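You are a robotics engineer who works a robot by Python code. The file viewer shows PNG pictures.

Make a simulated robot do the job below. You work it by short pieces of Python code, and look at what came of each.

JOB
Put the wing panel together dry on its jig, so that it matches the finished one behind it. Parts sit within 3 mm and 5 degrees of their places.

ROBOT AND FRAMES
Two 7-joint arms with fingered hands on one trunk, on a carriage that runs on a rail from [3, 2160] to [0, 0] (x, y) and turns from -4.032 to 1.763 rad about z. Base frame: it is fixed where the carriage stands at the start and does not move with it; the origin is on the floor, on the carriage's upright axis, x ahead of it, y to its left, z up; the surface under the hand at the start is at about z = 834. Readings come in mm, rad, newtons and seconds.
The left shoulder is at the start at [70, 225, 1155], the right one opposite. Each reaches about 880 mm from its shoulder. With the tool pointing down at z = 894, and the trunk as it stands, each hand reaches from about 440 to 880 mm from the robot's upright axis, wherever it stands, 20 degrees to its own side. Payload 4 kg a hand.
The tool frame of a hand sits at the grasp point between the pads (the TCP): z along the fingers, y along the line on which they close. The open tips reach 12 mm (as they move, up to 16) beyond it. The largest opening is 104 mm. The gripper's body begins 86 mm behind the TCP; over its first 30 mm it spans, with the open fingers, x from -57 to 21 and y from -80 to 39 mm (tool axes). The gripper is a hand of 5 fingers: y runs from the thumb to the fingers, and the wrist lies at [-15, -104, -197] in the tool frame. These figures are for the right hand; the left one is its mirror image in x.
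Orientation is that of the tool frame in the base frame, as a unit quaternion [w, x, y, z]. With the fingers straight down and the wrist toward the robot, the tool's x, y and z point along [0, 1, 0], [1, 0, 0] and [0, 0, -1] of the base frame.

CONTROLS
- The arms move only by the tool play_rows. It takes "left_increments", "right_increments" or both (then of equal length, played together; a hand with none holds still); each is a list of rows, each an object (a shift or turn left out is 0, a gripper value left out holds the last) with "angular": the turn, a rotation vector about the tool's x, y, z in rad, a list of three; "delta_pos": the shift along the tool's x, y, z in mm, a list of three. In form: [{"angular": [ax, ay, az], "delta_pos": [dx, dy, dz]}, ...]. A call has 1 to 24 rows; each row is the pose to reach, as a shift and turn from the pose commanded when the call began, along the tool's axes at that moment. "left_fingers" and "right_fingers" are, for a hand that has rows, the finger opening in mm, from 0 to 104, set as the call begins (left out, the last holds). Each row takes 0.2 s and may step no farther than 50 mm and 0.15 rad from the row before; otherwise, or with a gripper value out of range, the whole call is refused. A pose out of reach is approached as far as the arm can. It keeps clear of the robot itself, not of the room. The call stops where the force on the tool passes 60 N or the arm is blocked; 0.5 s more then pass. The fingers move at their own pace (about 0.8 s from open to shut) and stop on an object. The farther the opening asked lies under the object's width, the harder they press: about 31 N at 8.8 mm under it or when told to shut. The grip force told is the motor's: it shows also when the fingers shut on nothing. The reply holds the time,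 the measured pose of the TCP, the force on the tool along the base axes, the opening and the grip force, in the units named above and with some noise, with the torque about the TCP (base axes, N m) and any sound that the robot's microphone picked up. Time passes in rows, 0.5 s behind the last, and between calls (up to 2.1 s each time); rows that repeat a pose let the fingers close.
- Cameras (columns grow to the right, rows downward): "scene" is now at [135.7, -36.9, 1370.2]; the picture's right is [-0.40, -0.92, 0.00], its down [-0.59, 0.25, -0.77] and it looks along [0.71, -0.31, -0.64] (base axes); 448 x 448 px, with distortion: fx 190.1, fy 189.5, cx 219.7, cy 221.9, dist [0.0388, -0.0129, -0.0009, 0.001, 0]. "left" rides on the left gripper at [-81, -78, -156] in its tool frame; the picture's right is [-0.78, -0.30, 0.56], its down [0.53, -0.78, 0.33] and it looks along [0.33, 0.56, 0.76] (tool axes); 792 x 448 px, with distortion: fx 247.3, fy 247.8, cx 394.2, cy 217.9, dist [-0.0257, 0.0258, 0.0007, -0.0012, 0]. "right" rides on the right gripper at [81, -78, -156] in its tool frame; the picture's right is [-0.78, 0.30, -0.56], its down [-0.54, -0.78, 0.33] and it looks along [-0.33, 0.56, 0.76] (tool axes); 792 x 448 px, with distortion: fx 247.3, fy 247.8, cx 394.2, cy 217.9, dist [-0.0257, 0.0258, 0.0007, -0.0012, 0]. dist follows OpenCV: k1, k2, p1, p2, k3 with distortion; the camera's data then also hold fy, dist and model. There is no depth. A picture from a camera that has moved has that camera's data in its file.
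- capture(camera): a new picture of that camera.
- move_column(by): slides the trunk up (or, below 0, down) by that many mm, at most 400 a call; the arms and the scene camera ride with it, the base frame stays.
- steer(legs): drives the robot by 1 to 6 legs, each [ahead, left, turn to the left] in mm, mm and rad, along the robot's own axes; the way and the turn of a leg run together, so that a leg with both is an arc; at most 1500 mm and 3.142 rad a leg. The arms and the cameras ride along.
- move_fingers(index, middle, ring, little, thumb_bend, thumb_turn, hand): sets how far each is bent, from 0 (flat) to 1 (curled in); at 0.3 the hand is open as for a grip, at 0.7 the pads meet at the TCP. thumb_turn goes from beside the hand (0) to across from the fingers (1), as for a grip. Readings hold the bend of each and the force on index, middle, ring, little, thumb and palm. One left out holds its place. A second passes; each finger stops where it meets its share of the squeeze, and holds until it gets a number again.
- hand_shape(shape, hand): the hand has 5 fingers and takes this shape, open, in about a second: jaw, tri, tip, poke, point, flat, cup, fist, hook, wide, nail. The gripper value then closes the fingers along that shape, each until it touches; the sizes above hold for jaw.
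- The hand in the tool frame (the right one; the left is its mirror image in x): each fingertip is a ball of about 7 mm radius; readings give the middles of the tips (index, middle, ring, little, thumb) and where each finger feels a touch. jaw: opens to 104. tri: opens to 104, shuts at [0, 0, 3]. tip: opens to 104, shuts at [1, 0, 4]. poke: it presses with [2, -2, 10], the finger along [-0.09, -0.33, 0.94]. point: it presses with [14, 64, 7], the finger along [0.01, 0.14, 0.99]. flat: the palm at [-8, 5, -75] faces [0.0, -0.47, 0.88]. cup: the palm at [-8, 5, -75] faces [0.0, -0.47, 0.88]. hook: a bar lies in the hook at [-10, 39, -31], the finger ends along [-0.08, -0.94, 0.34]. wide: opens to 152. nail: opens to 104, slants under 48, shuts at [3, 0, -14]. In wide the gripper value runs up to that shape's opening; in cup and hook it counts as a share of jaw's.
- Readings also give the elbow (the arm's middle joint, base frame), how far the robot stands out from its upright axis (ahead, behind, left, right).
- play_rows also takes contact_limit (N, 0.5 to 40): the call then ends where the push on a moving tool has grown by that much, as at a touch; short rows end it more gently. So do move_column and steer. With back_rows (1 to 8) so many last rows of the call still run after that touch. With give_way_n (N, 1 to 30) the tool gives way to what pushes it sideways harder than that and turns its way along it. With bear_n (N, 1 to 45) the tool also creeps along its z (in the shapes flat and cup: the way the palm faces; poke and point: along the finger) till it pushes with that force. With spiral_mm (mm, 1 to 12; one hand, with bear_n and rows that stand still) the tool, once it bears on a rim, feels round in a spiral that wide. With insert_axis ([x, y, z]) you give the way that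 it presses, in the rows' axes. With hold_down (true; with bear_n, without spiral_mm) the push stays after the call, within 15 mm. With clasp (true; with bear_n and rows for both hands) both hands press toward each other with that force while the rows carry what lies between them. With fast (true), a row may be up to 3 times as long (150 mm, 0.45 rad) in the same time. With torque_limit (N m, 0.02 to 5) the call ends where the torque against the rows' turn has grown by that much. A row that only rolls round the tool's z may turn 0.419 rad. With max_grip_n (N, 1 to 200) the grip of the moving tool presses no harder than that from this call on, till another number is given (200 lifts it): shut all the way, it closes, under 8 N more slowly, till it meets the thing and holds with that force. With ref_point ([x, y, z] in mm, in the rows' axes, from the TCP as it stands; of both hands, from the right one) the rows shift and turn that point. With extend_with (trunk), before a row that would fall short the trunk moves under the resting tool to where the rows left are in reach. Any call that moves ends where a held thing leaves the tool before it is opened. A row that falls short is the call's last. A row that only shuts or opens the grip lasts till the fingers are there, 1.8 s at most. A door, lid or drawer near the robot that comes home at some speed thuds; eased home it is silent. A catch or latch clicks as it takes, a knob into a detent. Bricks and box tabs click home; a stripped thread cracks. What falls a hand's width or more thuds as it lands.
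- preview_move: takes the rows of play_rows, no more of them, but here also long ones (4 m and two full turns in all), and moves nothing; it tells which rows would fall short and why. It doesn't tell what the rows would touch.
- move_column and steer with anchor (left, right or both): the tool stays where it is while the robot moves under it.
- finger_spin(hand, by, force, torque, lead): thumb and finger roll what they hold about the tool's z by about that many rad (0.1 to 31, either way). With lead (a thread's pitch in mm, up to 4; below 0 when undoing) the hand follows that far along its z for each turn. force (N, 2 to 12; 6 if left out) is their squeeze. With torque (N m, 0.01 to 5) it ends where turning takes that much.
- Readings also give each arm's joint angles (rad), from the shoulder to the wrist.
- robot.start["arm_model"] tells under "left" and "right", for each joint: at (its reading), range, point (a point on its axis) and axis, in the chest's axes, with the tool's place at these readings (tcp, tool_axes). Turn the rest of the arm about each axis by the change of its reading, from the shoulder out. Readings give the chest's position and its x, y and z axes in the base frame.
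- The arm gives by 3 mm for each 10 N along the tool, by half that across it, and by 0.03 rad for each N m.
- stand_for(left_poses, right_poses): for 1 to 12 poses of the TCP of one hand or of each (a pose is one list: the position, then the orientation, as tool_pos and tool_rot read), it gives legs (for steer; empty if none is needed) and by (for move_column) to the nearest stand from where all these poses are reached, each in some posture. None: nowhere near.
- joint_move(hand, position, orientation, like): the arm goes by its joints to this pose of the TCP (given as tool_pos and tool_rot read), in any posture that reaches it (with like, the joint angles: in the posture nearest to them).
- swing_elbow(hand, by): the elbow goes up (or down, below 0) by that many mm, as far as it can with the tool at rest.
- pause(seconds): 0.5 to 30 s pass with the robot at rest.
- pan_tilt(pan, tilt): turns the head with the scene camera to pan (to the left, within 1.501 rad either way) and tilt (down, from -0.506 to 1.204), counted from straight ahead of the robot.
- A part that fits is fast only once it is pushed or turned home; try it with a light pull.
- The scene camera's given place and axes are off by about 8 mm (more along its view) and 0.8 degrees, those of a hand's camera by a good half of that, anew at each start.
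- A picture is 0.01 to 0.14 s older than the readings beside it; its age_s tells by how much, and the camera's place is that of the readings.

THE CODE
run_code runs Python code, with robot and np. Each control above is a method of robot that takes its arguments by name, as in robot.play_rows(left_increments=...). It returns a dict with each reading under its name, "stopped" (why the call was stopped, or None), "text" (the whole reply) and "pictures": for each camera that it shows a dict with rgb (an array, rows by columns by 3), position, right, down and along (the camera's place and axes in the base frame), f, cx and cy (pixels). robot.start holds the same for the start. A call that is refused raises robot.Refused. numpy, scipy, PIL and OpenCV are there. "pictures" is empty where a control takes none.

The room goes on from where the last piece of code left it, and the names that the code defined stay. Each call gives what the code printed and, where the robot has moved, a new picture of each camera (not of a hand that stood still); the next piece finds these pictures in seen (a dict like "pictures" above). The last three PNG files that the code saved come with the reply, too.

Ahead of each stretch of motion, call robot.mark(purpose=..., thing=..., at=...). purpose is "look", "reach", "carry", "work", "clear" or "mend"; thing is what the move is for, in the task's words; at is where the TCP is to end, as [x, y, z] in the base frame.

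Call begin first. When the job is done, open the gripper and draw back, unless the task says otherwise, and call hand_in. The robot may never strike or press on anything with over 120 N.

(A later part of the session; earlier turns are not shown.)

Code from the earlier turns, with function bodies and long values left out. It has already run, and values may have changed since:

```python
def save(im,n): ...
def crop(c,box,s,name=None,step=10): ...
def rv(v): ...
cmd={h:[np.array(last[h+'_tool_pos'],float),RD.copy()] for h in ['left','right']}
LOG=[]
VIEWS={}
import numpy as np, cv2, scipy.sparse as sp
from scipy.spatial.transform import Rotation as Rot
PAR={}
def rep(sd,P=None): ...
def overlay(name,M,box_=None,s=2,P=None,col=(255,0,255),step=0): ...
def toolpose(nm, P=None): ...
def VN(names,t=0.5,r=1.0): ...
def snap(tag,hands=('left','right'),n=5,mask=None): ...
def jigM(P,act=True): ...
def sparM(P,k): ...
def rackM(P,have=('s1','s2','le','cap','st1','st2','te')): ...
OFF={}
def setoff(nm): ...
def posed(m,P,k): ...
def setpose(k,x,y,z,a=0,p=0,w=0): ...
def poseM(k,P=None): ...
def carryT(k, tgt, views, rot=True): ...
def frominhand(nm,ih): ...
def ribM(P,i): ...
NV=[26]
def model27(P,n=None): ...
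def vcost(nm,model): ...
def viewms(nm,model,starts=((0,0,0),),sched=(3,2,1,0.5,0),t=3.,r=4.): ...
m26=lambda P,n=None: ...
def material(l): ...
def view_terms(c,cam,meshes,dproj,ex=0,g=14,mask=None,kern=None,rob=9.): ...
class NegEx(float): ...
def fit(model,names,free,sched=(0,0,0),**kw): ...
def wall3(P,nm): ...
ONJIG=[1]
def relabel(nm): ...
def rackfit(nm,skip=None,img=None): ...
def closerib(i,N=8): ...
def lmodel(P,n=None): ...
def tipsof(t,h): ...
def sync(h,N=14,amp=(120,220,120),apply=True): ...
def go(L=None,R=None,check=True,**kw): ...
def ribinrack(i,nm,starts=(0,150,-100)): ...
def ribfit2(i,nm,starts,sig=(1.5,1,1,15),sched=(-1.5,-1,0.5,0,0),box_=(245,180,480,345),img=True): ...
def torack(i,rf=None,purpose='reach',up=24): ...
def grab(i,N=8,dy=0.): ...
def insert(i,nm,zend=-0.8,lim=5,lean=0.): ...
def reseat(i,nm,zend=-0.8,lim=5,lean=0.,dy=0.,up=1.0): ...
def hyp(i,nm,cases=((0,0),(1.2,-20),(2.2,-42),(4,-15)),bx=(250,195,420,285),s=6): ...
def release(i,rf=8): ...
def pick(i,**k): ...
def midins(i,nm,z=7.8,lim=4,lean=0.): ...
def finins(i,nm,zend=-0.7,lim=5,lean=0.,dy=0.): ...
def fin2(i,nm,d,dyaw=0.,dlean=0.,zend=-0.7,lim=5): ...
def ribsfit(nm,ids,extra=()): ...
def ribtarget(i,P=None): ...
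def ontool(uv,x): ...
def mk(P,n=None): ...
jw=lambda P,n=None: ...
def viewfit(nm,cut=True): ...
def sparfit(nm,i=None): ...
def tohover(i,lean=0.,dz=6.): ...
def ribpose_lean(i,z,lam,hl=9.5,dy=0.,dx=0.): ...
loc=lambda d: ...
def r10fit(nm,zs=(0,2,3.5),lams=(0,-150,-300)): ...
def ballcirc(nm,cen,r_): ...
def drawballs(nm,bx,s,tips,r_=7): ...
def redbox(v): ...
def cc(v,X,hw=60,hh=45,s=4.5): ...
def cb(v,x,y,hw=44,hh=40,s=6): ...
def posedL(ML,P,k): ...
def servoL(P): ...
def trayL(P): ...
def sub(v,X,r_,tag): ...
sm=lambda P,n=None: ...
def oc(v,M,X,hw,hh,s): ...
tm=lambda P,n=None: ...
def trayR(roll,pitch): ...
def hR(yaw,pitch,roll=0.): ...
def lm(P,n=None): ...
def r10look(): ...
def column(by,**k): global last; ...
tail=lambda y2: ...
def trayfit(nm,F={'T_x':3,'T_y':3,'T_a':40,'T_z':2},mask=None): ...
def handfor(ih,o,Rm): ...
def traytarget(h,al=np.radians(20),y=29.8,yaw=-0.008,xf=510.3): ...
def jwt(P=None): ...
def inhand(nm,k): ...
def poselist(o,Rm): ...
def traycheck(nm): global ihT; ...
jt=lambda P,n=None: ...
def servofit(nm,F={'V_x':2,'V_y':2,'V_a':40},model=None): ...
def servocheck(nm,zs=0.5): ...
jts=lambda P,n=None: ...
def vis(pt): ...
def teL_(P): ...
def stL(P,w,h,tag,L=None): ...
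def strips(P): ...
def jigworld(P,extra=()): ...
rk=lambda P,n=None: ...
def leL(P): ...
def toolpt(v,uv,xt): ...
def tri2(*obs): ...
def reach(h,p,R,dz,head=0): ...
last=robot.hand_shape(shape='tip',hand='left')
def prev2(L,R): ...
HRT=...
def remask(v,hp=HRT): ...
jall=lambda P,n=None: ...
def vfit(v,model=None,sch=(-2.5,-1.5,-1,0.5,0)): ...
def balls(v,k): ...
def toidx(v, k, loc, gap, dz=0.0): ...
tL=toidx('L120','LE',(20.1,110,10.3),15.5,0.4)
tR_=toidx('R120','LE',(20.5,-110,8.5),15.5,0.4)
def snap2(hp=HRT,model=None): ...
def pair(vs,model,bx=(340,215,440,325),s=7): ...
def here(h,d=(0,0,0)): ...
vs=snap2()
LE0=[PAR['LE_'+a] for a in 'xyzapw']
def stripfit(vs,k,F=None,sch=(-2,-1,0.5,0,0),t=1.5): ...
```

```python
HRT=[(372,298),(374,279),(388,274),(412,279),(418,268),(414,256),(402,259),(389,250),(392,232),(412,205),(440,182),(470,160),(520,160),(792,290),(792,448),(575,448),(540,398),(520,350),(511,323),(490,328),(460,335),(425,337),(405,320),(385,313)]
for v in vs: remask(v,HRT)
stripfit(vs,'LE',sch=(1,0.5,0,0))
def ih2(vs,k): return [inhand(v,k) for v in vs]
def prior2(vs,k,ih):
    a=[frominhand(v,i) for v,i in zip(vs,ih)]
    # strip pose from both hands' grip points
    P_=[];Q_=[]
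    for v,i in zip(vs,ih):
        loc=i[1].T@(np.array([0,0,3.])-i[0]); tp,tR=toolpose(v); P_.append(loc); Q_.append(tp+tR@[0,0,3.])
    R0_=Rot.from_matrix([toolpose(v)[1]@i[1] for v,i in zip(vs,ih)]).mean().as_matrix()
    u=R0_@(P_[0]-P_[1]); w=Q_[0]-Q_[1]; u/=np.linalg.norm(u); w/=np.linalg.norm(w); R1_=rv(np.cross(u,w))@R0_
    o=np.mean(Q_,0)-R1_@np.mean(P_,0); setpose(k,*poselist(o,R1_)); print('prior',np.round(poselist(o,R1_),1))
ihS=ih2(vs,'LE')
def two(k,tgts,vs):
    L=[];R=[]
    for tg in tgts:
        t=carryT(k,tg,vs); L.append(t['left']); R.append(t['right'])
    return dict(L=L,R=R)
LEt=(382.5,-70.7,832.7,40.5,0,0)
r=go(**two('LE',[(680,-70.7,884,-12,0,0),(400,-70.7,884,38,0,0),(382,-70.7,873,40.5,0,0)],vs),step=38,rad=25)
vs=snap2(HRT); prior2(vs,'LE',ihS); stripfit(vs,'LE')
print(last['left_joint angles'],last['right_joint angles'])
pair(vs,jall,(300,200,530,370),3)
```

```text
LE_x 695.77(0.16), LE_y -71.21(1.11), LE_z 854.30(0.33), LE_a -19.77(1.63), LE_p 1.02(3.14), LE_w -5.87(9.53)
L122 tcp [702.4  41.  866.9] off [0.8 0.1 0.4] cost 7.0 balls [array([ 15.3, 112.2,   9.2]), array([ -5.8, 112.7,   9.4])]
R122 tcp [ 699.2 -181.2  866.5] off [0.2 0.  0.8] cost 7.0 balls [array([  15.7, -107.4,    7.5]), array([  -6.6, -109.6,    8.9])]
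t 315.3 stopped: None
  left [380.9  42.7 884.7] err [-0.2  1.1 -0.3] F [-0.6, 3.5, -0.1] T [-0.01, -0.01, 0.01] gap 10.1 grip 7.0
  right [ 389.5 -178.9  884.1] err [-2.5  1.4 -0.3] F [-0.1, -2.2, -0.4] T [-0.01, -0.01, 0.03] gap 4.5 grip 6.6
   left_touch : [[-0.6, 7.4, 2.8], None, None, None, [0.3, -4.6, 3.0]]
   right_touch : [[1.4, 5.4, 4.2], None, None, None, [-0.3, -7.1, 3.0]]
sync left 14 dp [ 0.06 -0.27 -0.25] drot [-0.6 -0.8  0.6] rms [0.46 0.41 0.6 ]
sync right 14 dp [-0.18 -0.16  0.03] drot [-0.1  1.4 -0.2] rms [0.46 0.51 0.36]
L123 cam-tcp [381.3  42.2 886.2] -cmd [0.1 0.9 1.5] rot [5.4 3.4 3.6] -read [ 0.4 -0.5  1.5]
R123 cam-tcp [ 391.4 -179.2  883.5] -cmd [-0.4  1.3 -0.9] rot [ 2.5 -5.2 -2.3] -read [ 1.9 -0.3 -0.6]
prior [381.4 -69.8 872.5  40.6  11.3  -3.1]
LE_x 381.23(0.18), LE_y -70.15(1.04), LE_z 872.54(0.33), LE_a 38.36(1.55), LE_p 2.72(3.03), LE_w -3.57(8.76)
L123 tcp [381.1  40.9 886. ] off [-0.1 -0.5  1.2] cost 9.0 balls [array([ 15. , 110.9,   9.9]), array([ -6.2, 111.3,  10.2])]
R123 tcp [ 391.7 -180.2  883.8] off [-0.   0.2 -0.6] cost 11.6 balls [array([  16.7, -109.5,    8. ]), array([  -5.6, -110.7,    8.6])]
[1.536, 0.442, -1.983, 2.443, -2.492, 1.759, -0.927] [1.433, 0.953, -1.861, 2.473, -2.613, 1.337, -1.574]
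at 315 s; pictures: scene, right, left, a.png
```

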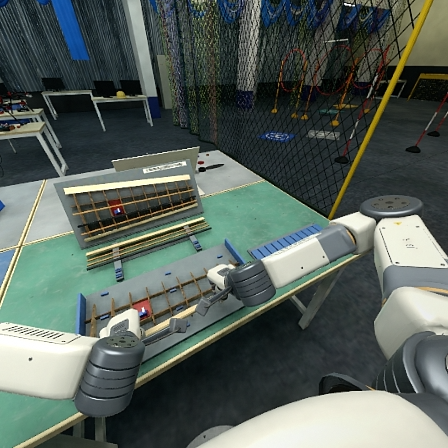

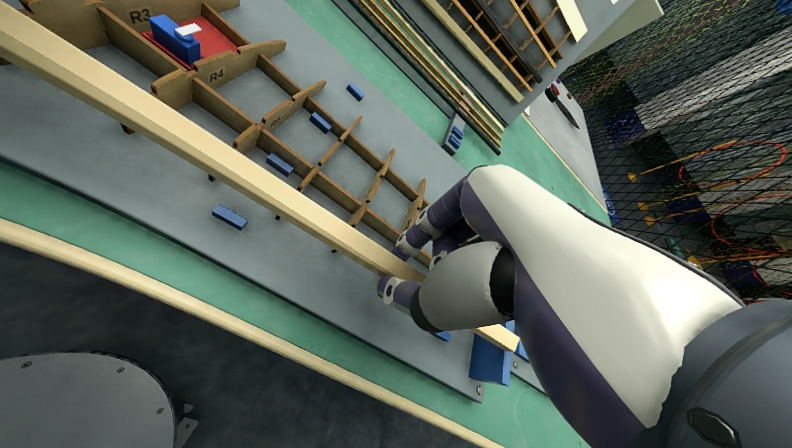

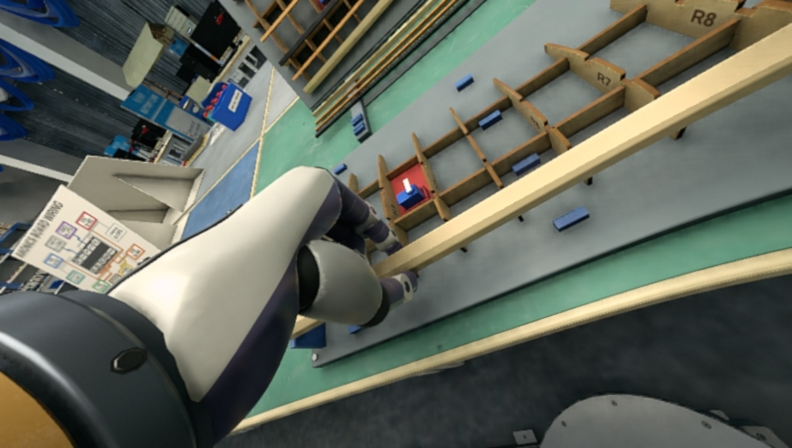

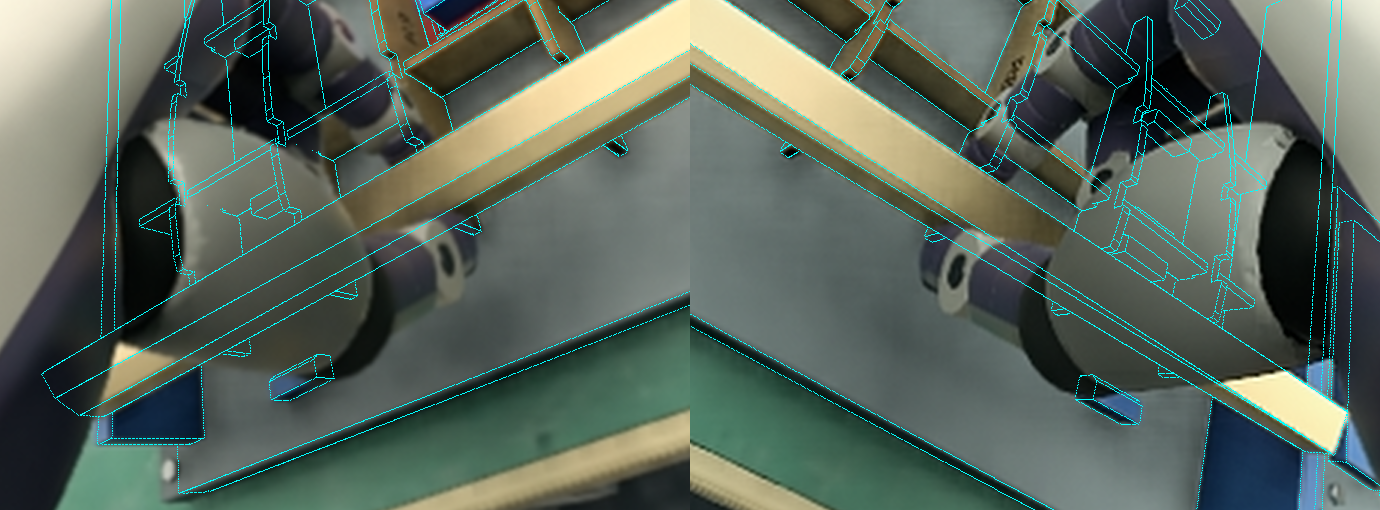

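```python
bx=(465,305,535,395)
save(np.hstack([overlay(vs[1],jall(PAR),bx,10,col=(255,0,255)),crop(VIEWS[vs[1]],bx,10)]),'a.png')
save(overlay(vs[1],jall(PAR),(100,0,440,260),4,col=(255,0,255)),'b.png')
```

```text
at 315 s; pictures: a.png, b.png
```

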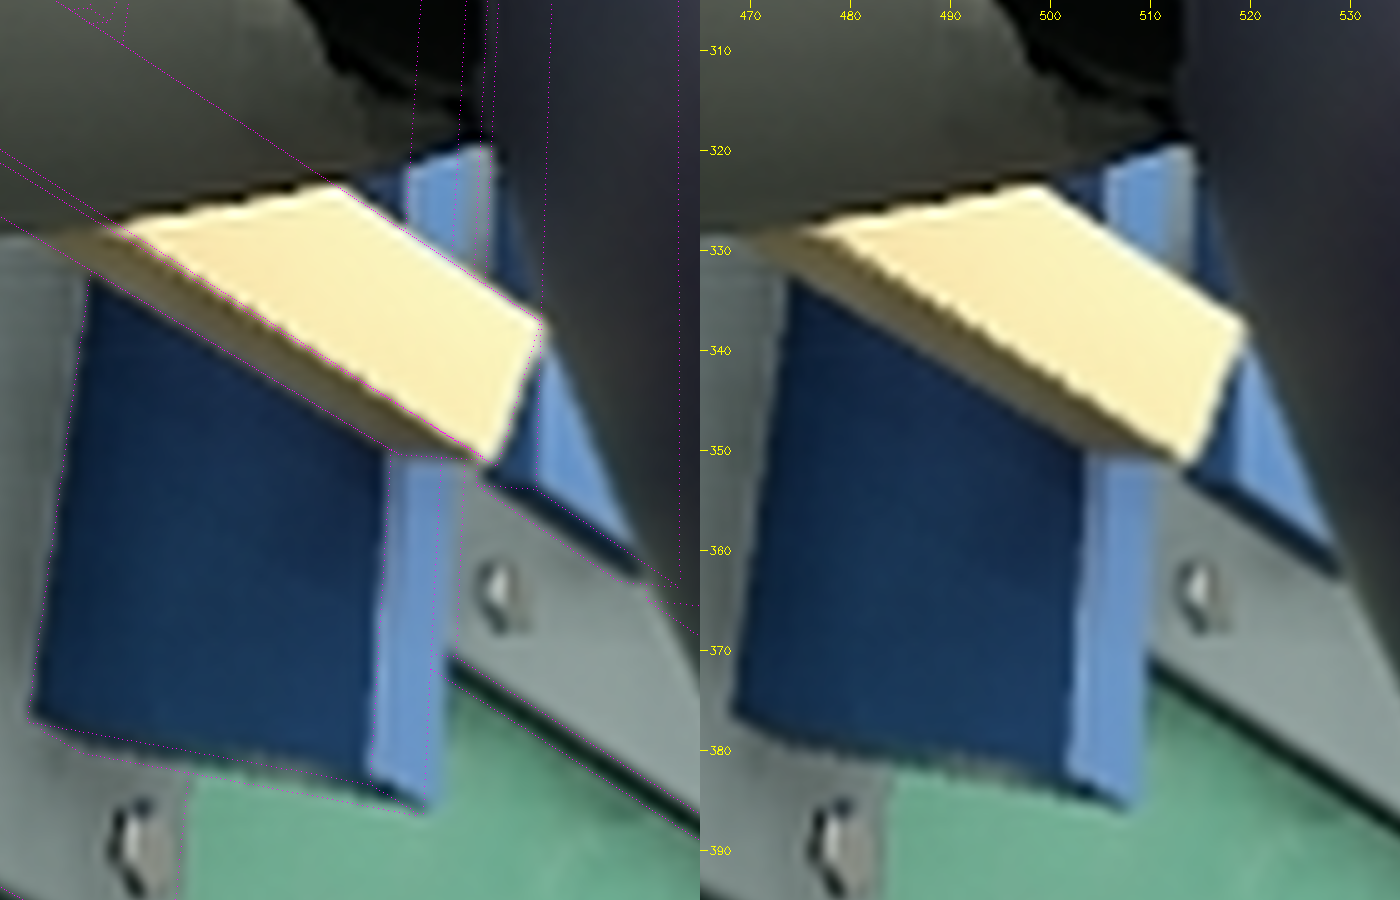

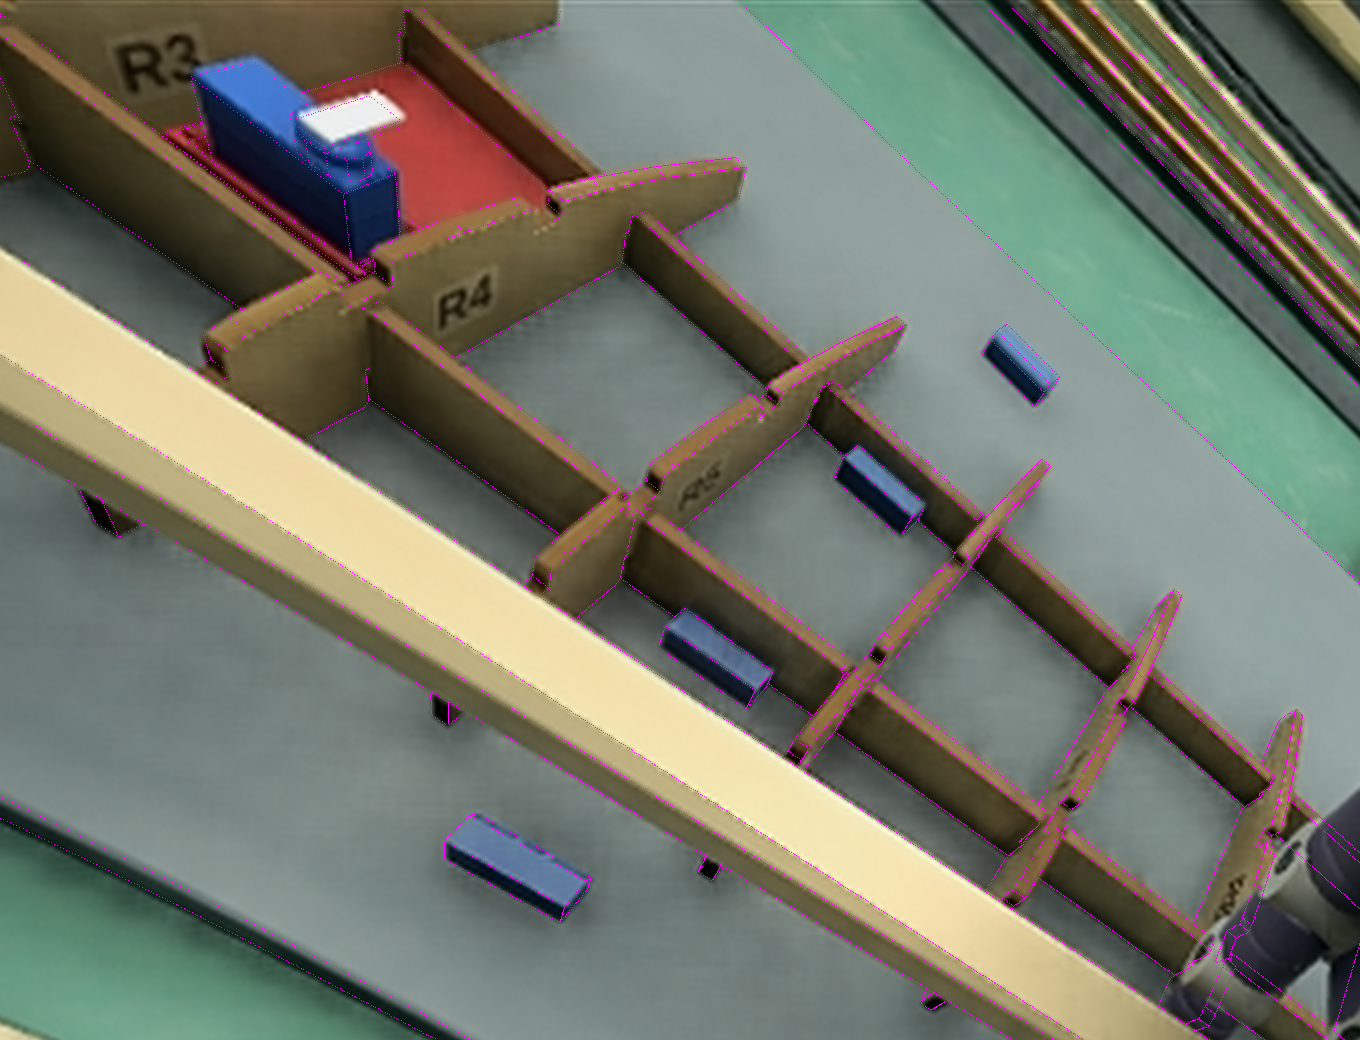

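```python
ihS=ih2(vs,'LE')
kw=two('LE',[(381.3,-70.7,871.5,40,0,0),(381.6,-70.7,843.5,40.5,0,0)],vs)
def widen(kw,d):
    kw['L']=[(p+[0,d,0],R) for p,R in kw['L']]; kw['R']=[(p-[0,d,0],R) for p,R in kw['R']]; return kw
r=go(**widen(kw,0.45),step=6,rad=1,contact_limit=5)
vs=snap2(HRT); prior2(vs,'LE',ihS); stripfit(vs,'LE')
print(last['left_joint angles'],last['right_joint angles'])
pair(vs,jall,(300,200,530,370),3)
```

```text
t 317.1 stopped: None
  left [382.6  40.4 855.7] err [ 1.2 -0.9  0.3] F [0.1, 1.5, 0.0] T [-0.02, -0.06, 0.04] gap 10.1 grip 6.3
  right [ 391.3 -181.5  855.4] err [-1.1 -0.1 -0.2] F [-0.2, -0.9, 0.5] T [-0.02, -0.01, -0.01] gap 4.5 grip 6.8
   left_touch : [[-1.3, 6.5, 3.3], None, None, None, [0.0, -5.4, 2.6]]
   right_touch : [[1.6, 4.7, 3.3], None, None, None, [0.2, -7.1, 2.4]]
sync left 14 dp [-0.24  0.22  0.15] drot [1.9 2.7 0.3] rms [0.46 0.46 0.58]
sync right 14 dp [-0.22  0.    0.13] drot [-0.4  0.5 -0.1] rms [0.38 0.49 0.38]
L124 cam-tcp [382.8  40.2 855.1] -cmd [ 1.7 -1.4 -0.5] rot [ 4.7 -4.   0.8] -read [ 0.2 -0.2 -0.6]
R124 cam-tcp [ 393.5 -180.8  855. ] -cmd [ 1.3  0.6 -0.8] rot [-2.1 -4.  -3.6] -read [ 2.2  0.7 -0.4]
prior [382.9 -70.9 842.7  38.3  -6.9  -0.6]
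LE_x 383.29(0.18), LE_y -71.34(1.08), LE_z 843.09(0.37), LE_a 39.44(1.68), LE_p -5.23(3.30), LE_w -32.82(10.83)
L124 tcp [382.9  40.4 855.2] off [ 1.8 -1.2 -0.3] cost 8.8 balls [array([ 15.2, 111.4,   9. ]), array([ -6. , 111.8,  10. ])]
R124 tcp [ 393.5 -181.5  855.5] off [ 1.3 -0.1 -0.3] cost 11.4 balls [array([  16.6, -109.7,    7.8]), array([  -5.8, -110.9,    9.1])]
[1.48, 0.426, -2.049, 2.393, -2.581, 1.731, -0.911] [1.368, 0.937, -1.895, 2.424, -2.698, 1.309, -1.564]
at 317 s; pictures: scene, right, left, a.png
```

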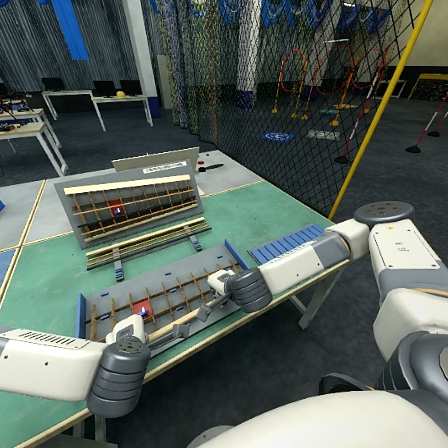

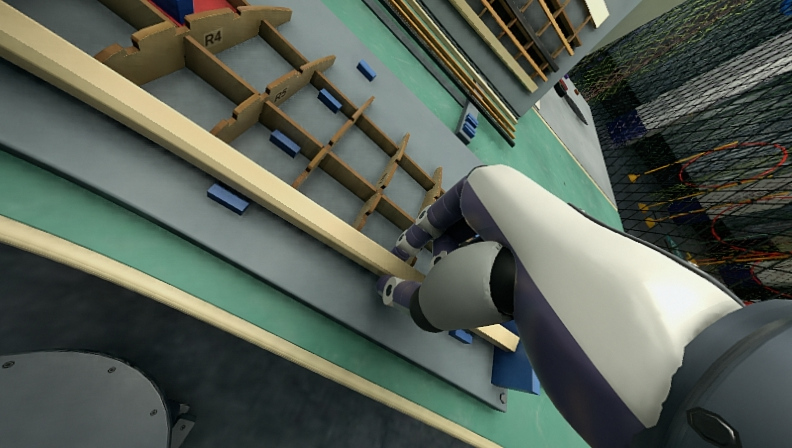

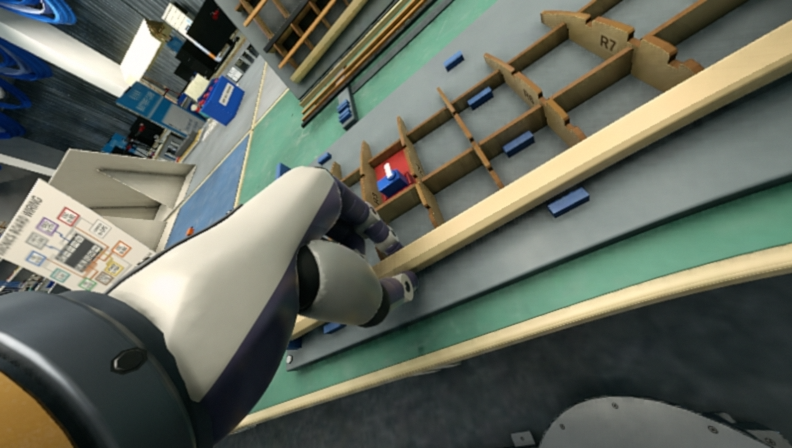

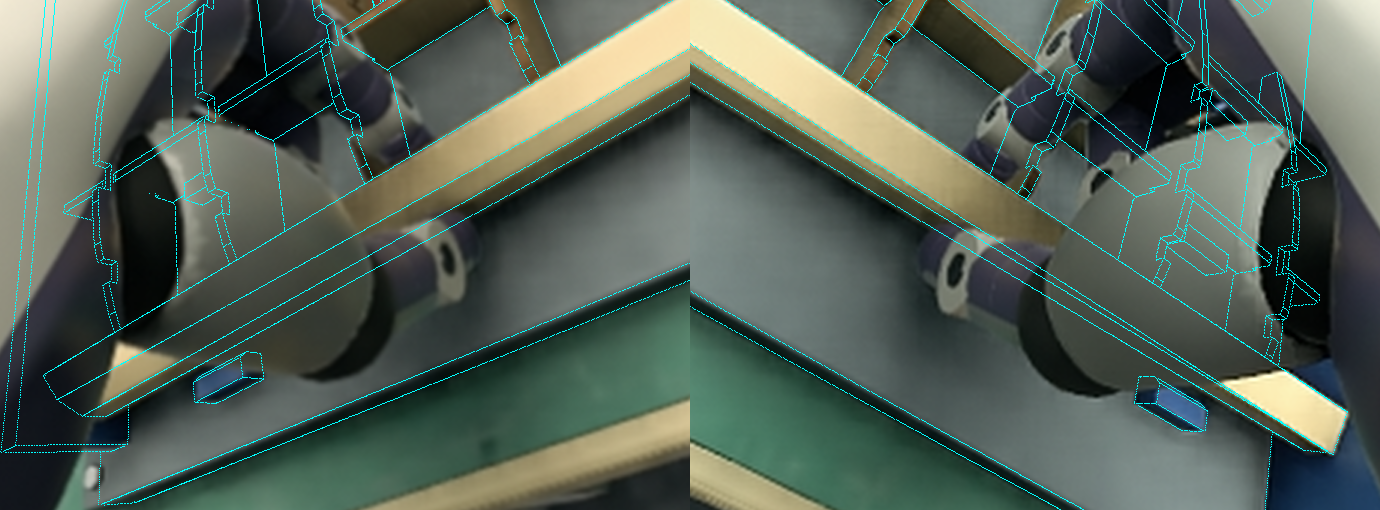

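```python
ihS=ih2(vs,'LE')
kw=two('LE',[(382.7,-70.9,833.2,40.3,0,-15)],vs)
r=go(**kw,n=5,contact_limit=4)
vs=snap2(HRT); prior2(vs,'LE',ihS); stripfit(vs,'LE')
pair(vs,jall,(300,200,530,370),3)
```

```text
t 318.5 stopped: None
  left [380.   42.3 846. ] err [-0.7  0.4 -0.2] F [1.8, 0.9, 1.8] T [-0.01, 0.06, -0.01] gap 10.1 grip 7.2
  right [ 392.6 -181.4  845.7] err [ 0.7 -0.4  0.5] F [0.9, -0.6, 3.5] T [0.02, -0.03, -0.01] gap 4.5 grip 7.6
   left_touch : [[-0.6, 7.5, 2.7], None, None, None, [-1.4, -6.8, 4.3]]
   right_touch : [[2.0, 6.8, 6.9], None, None, None, [-0.2, -7.1, 3.5]]
sync left 14 dp [ 0.17 -0.03  0.17] drot [-0.9 -2.3 -0.2] rms [0.37 0.43 0.68]
sync right 14 dp [ 0.13 -0.05 -0.12] drot [-0.2 -0.4 -0.3] rms [0.4  0.51 0.36]
L125 cam-tcp [382.1  41.2 846.6] -cmd [ 1.2 -0.7  0.3] rot [ 4.8 -0.3  0.2] -read [ 2.1 -1.1  0.6]
R125 cam-tcp [ 391.4 -182.1  846.5] -cmd [-0.7 -1.   1.4] rot [ 2.1 -7.  -2.9] -read [-1.2 -0.7  0.8]
prior [381.6 -71.1 834.4  33.6  -3.8 -16.2]
LE_x 382.40(0.18), LE_y -72.25(1.40), LE_z 835.09(0.43), LE_a 38.68(2.05), LE_p 0.69(4.16), LE_w -51.44(12.54)
L125 tcp [382.   40.4 847. ] off [ 1.1 -1.5  0.7] cost 8.9 balls [array([ 16.6, 111.6,   6.8]), array([ -6. , 112.8,   9.4])]
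R125 tcp [ 392.6 -181.4  846.6] off [ 0.6 -0.3  1.5] cost 12.1 balls [array([  16.7, -108.5,    7.1]), array([  -5.6, -109.8,    9.1])]
at 318 s; pictures: scene, right, left, a.png
```

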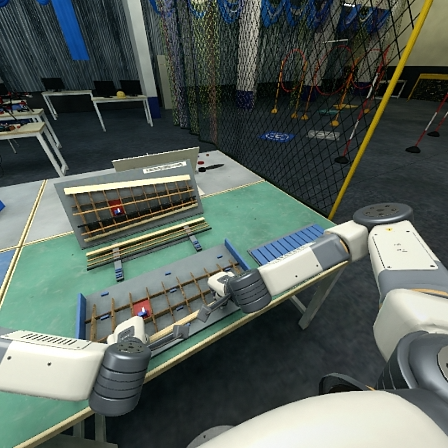

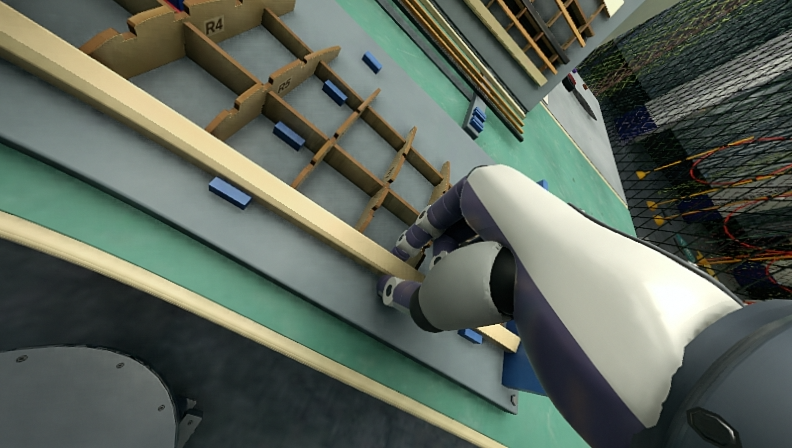

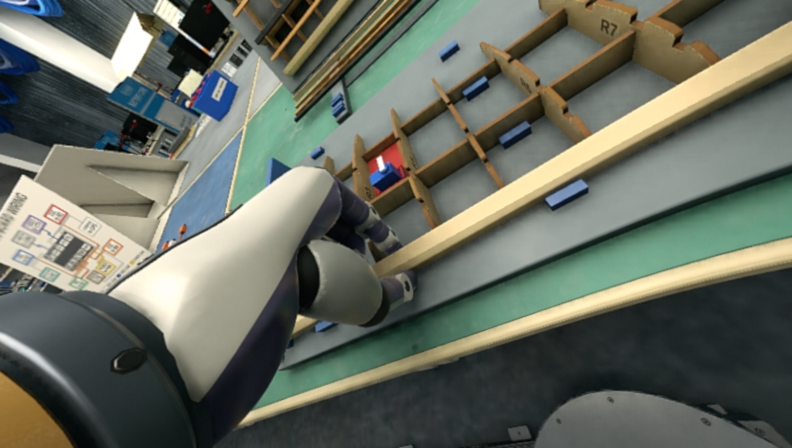

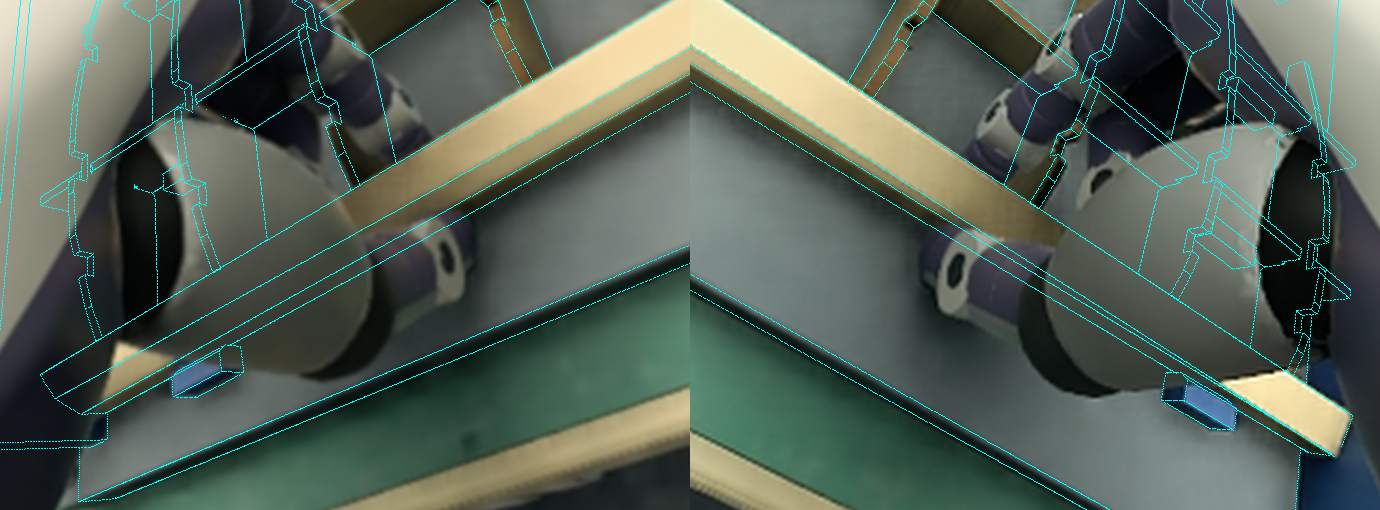

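```python
robot.mark(purpose='clear',thing='leading edge',at=[392,-181,885])
r=go(L=[here('left',(0,0,1.2))],R=[here('right',(0,0,1.5))],lf=21,rf=21,n=3)
r=go(L=[here('left',(0,0,20)),here('left',(8,0,42))],R=[here('right',(0,0,20)),here('right',(8,0,42))],step=15,rad=8)
HRO=[(370,298),(372,282),(388,279),(420,279),(422,268),(418,256),(405,260),(387,254),(392,232),(412,205),(440,182),(470,160),(520,160),(792,290),(792,448),(575,448),(540,398),(520,350),(511,332),(460,346),(425,349),(405,332),(380,322)]
vs=snap2(HRO); setpose('LE',382.5,-70.9,832.7,40.3,0,0); stripfit(vs,'LE')
save(np.vstack([overlay(vs[0],jall(PAR),(260,0,792,380),2,col=(255,0,255)),overlay(vs[1],jall(PAR),(0,0,532,380),2,col=(255,0,255))]),'a.png')
```

```text
t 320.2 stopped: None
  left [381.7  43.  848.5] err [0.8 1.1 1. ] F [0.6, -0.2, 0.6] T [-0.04, 0.04, -0.01] gap 19.9 grip 0.0
  right [ 392.9 -181.7  845.3] err [ 0.8 -0.6 -1.3] F [-0.7, 0.7, 0.2] T [-0.03, -0.02, 0.0] gap 22.7 grip 7.3
   left_touch : [None, None, None, None, [-4.4, -21.1, 12.0]]
   right_touch : [[1.2, 6.7, 1.8], None, None, None, [0.9, -4.7, 2.9]]
sync left 14 dp [ 0.21  0.33 -0.08] drot [0.9 0.  0.4] rms [0.47 0.57 0.57]
sync right 14 dp [ 0.22 -0.15 -0.19] drot [0.3 0.7 0. ] rms [0.39 0.39 0.44]
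t 321.4 stopped: stopped in row 3 (right hand): the held thing left the tool; the commanded 
  left [384.6  41.2 873.6] err [ 1.2 -1.  -0.3] F [-0.5, 0.7, 0.0] T [-0.01, 0.0, -0.05] gap 20.7 grip 0.0
  right [ 395.1 -181.1  871.3] err [ 0.9  0.1 -0.2] F [0.3, 0.0, 0.1] T [-0.01, 0.04, -0.01] gap 20.8 grip 0.0
sync left 20 dp [-0.3   0.14 -0.62] drot [ 2.   3.2 -0.2] rms [0.43 0.36 0.41]
sync right 20 dp [ 1.02 -0.82  0.8 ] drot [-0.  -6.1 -2.8] rms [0.53 0.45 0.44]
L126 cam-tcp [384.9  42.5 872.3] -cmd [ 1.7  0.1 -1. ] rot [ 1.2 -3.2  0.4] -read [ 0.3  1.3 -1.3]
R126 cam-tcp [ 396.2 -181.8  871.3] -cmd [ 1.   0.2 -1. ] rot [ 0.8  1.9 -0.8] -read [ 1.1 -0.7  0. ]
LE_x 382.78(0.22), LE_y -71.66(1.15), LE_z 834.58(0.65), LE_a 39.44(1.81), LE_p 2.35(4.37), LE_w -124.41(10.24)
L126 tcp [384.4  41.9 872.3] off [ 1.3 -0.5 -1. ] cost 8.8 balls [array([ 27.7, 114.5,  30.7]), array([ -7.3, 113.3,  34.9])]
R126 tcp [ 395.4 -182.2  871.2] off [ 0.2 -0.2 -1.2] cost 12.9 balls [array([  28.7, -110.3,   29. ]), array([  -6.2, -110.7,   34.9])]
at 321 s; pictures: scene, right, left, a.png
```

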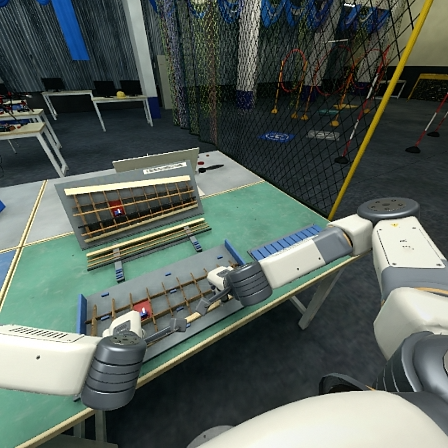

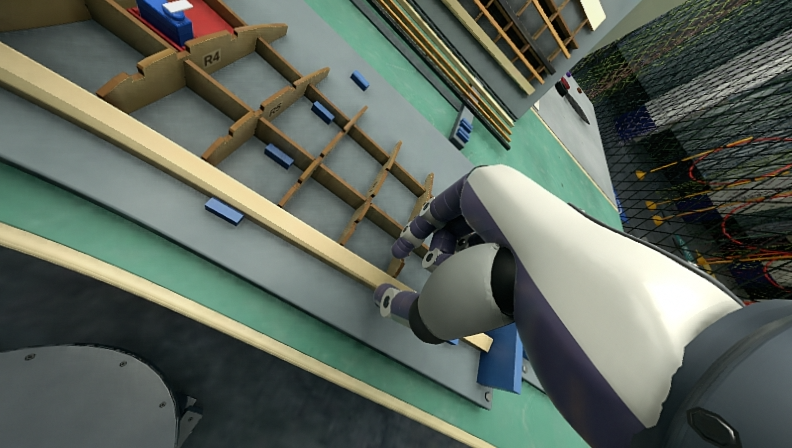

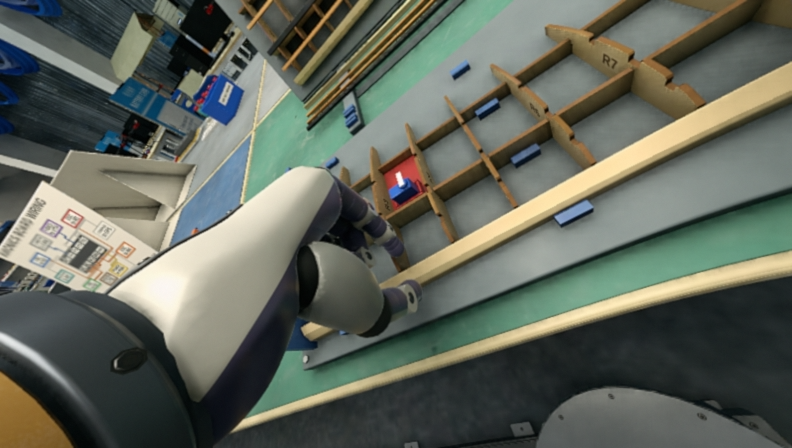

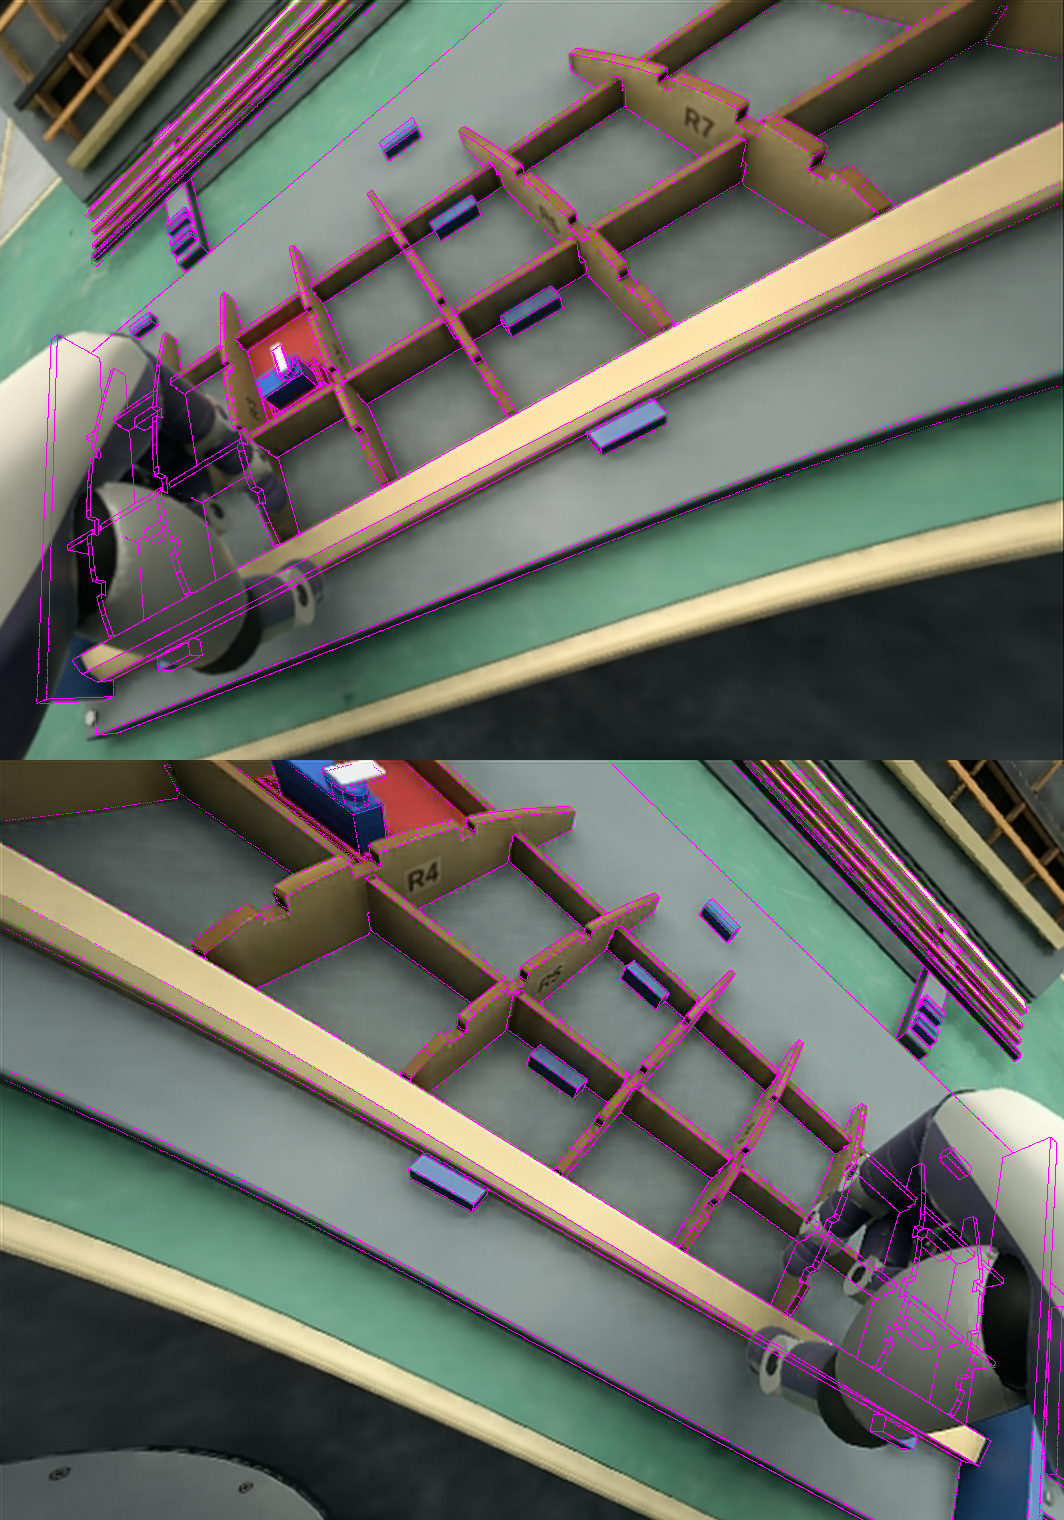

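```python
print(LOG[-1][2]['text'][:300] if 'text' in LOG[-1][2] else '', LOG[-1][2]['stopped'])
print(LOG[-2][2]['right_fingertips'],LOG[-2][2]['right_bend'],LOG[-2][2]['right_finger forces'])
A=[PAR['LE_'+a] for a in 'xyzapw']
ims=[]
for P_ in (A,(382.5,-70.9,832.7,40.3,0,0)):
    setpose('LE',*P_); ims.append(np.hstack([overlay(vs[1],jall(PAR),(180,165,270,235),7,col=(255,0,255)),overlay(vs[1],jall(PAR),(440,310,520,380),7,col=(255,0,255))])); print([round(vcost(v,jall),2) for v in vs])
setpose('LE',*A)
save(np.vstack(ims),'a.png')
```

```text
clock: 321.4
left_tool_pos: [384.6, 41.2, 873.6]
left_tool_rot: [0.013, 0.684, 0.729, 0.016]
left_ft_force: [-0.5, 0.7, 0.0]
left_torque: [-0.01, 0.0, -0.05]
left_finger_gap: 20.7
left_grip_force: 0.0
left_shape: tip
left_bend: [0.61, 0.93, 0.96, 0.96, 0.62, 1.0]
left_finger forces: [0.0, 0.1, 0.1,  stopped in row 3 (right hand): the held thing left the tool; the commanded pose is now the measured one
[[1.5, 13.5, 1.4], [-9.1, -4.3, -53.0], [-24.5, -6.9, -60.2], [-34.9, -8.2, -66.0], [1.2, -11.4, 0.7]] [0.67, 0.96, 0.98, 1.0, 0.63, 1.0] [1.1, 0.0, 0.0, 0.1, 1.0, 0.0]
[8.85, 12.88]
[9.61, 14.61]
at 321 s; pictures: a.png
```

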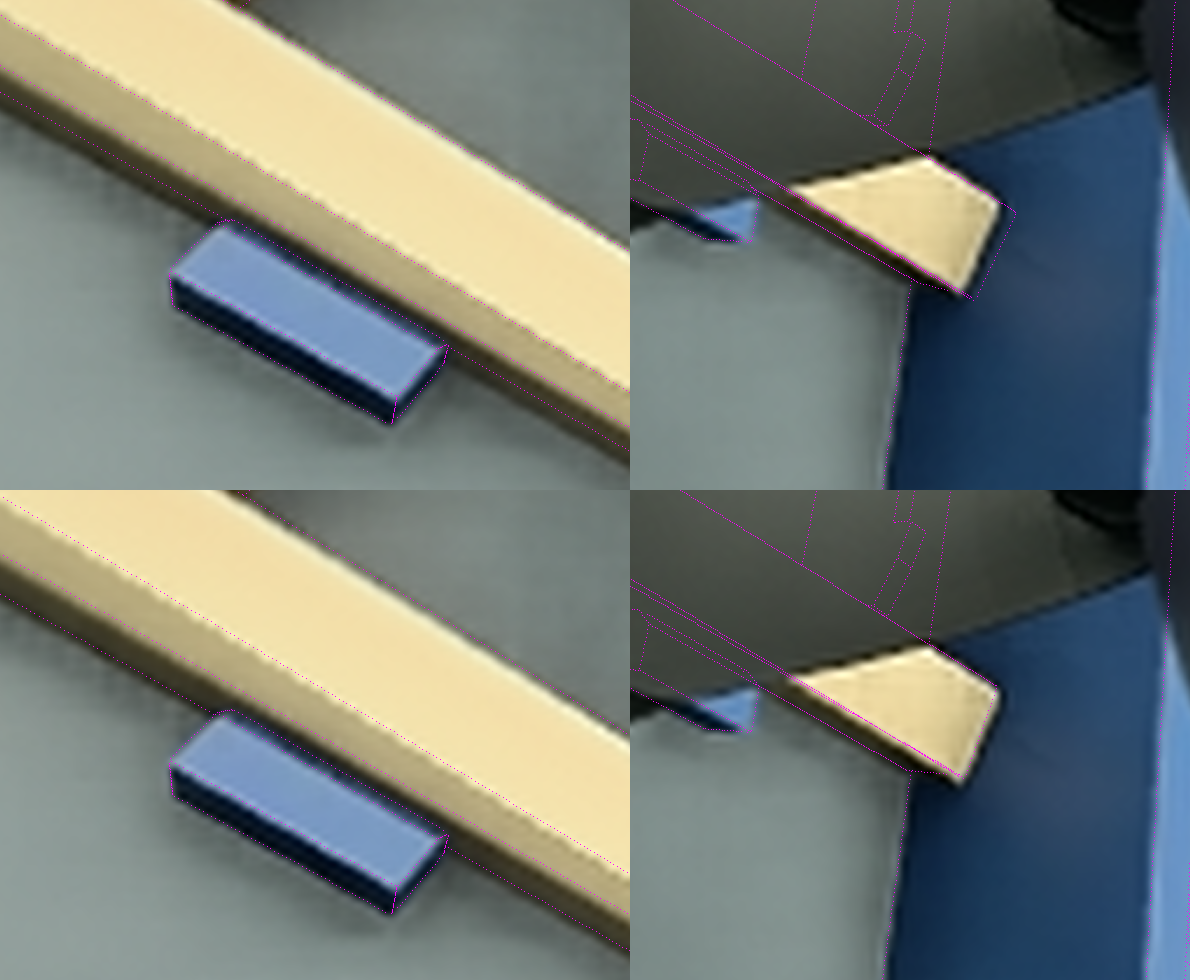

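```python
setpose('LA',696.66,-70.99,832.55,-13.19,0,0)
def lemod(P,n=None):
    k='LE' if n in ('L126','R126') else 'LA'
    M=jigM(P)+rackM(P,[])+strips(P)+posed(leL(P),P,k)+posed(sparM(P,1),P,'S1')
    for i in ONJIG: M+=posed(ribM(P,i),P,'B%d'%i)
    return M
sv={k:PAR[k] for k in ('len0','lemr','lezr','lemt','lezt','lehr','leht','lex1')}
vv=['L118','R119','L120','R120','R109','R108','R105','R104','L126','R126']
SF={'len0':1,'lemr':2,'lezr':2,'lemt':2,'lezt':2,'lehr':2,'leht':2,'lex1':1,'LA_x':.5,'LA_a':1}
res={}
for name,P_,F in (('flat',(382.5,-70.9,832.7,40.3,0,0),{'LE_x':1,'LE_y':1,'LE_a':3}),('free',(382.5,-70.9,832.7,40.3,0,0),{'LE_x':1,'LE_y':1,'LE_a':3,'LE_z':2,'LE_w':100,'LE_p':5})):
    PAR.update(sv); setpose('LE',*P_)
    sd=fit(lemod,vv,{**SF,**F},sched=(1,0.5,0,0,0),neff=300,verbose=False,g=20); print(name); rep(sd)
    print([round(vcost(v,lambda P:lemod(P,v)),2) for v in vv]); res[name]={k:PAR[k] for k in sd}
    save(np.hstack([overlay('R126',lemod(PAR,'R126'),(180,165,270,235),7,col=(255,0,255)),overlay('R126',lemod(PAR,'R126'),(440,310,520,380),7,col=(255,0,255))]),name+'.png')
```

```text
flat
len0 8.64(0.08), lemr 5.21(0.25), lezr 15.92(0.41), lemt -0.34(0.25), lezt 9.04(0.52), lehr 20.90(0.15), leht 12.80(0.13), lex1 706.33(0.07), LA_x 696.74(0.04), LA_a -13.28(0.16), LE_x 382.50(1.00), LE_y -70.90(1.00), LE_a 40.30(3.00)
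[9.78, 9.44, 6.56, 7.64, 7.23, 7.55, 10.35, 10.39, 10.82, 15.63]
free
len0 8.63(0.08), lemr 5.18(0.25), lezr 15.93(0.41), lemt -0.32(0.25), lezt 9.01(0.51), lehr 20.88(0.15), leht 12.80(0.13), lex1 706.32(0.07), LA_x 696.75(0.04), LA_a -13.31(0.16), LE_x 382.50(1.00), LE_y -70.90(1.00), LE_a 40.30(3.00), LE_z 832.70(2.00), LE_w 0.00(100.00), LE_p 0.00(5.00)
[9.78, 9.44, 6.55, 7.65, 7.24, 7.56, 10.35, 10.39, 10.81, 15.62]
at 321 s; pictures: flat.png, free.png
```

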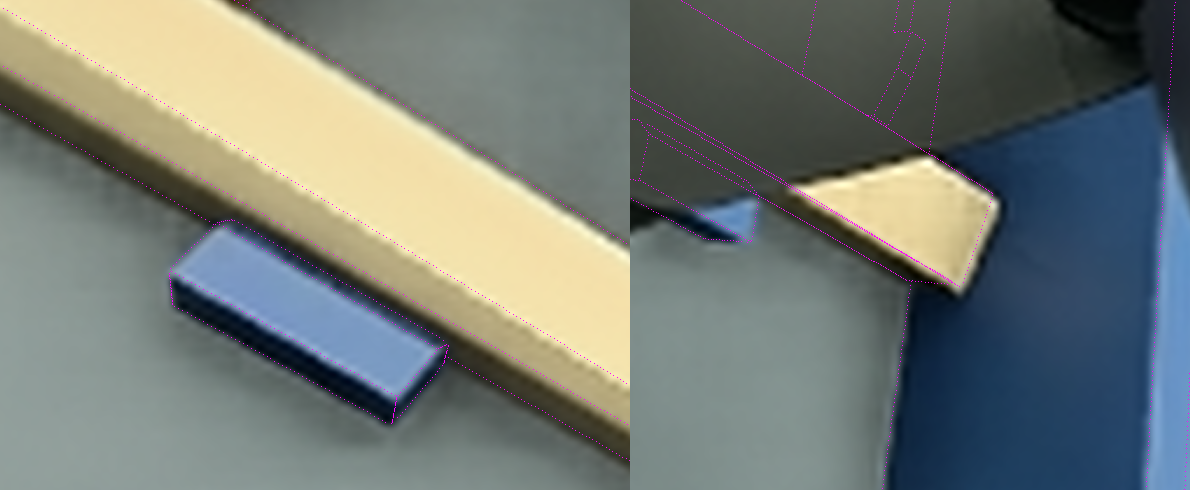

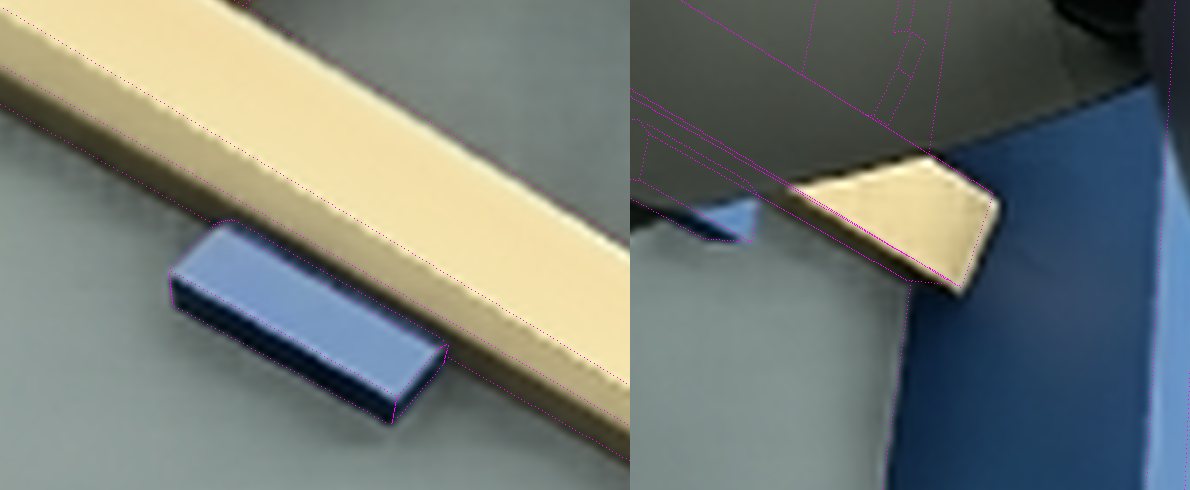

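```python
for name,P_,F in (('flat',(381.8,-70.9,832.65,40.3,0,0),{'LE_x':1,'LE_y':1,'LE_a':3}),('free',(381.8,-70.9,832.65,40.3,0,0),{'LE_x':1,'LE_y':1,'LE_a':3,'LE_z':2,'LE_w':100,'LE_p':5})):
    setpose('LE',*P_); print(name)
    stripfit(vs,'LE',F,sch=(0.5,0,0,0,0))
    save(np.hstack([overlay('R126',jall(PAR),(180,165,270,235),7,col=(255,0,255)),overlay('R126',jall(PAR),(440,310,520,380),7,col=(255,0,255))]),name+'.png')
```

```text
flat
LE_x 382.56(0.03), LE_y -71.14(0.38), LE_a 39.90(0.32)
L126 tcp [384.8  41.8 872. ] off [ 1.7 -0.6 -1.3] cost 8.5 balls [array([ 24.3, 113.8,  35.8]), array([-10.9, 112.6,  35.7])]
R126 tcp [ 396.1 -182.   870.8] off [ 0.8  0.1 -1.6] cost 11.1 balls [array([  25.8, -110.7,   33.6]), array([  -9.6, -111. ,   35.2])]
free
LE_x 383.16(0.18), LE_y -71.46(0.76), LE_a 38.58(1.14), LE_z 831.35(0.48), LE_w -0.65(14.90), LE_p -3.34(2.99)
L126 tcp [384.9  41.8 872. ] off [ 1.7 -0.6 -1.3] cost 8.6 balls [array([ 23.7, 114. ,  37.4]), array([-11.6, 112.8,  37.3])]
R126 tcp [ 396.2 -181.9  870.6] off [ 1.   0.1 -1.7] cost 11.3 balls [array([  25.5, -110.4,   34.4]), array([  -9.9, -110.8,   35.9])]
at 321 s; pictures: flat.png, free.png
```

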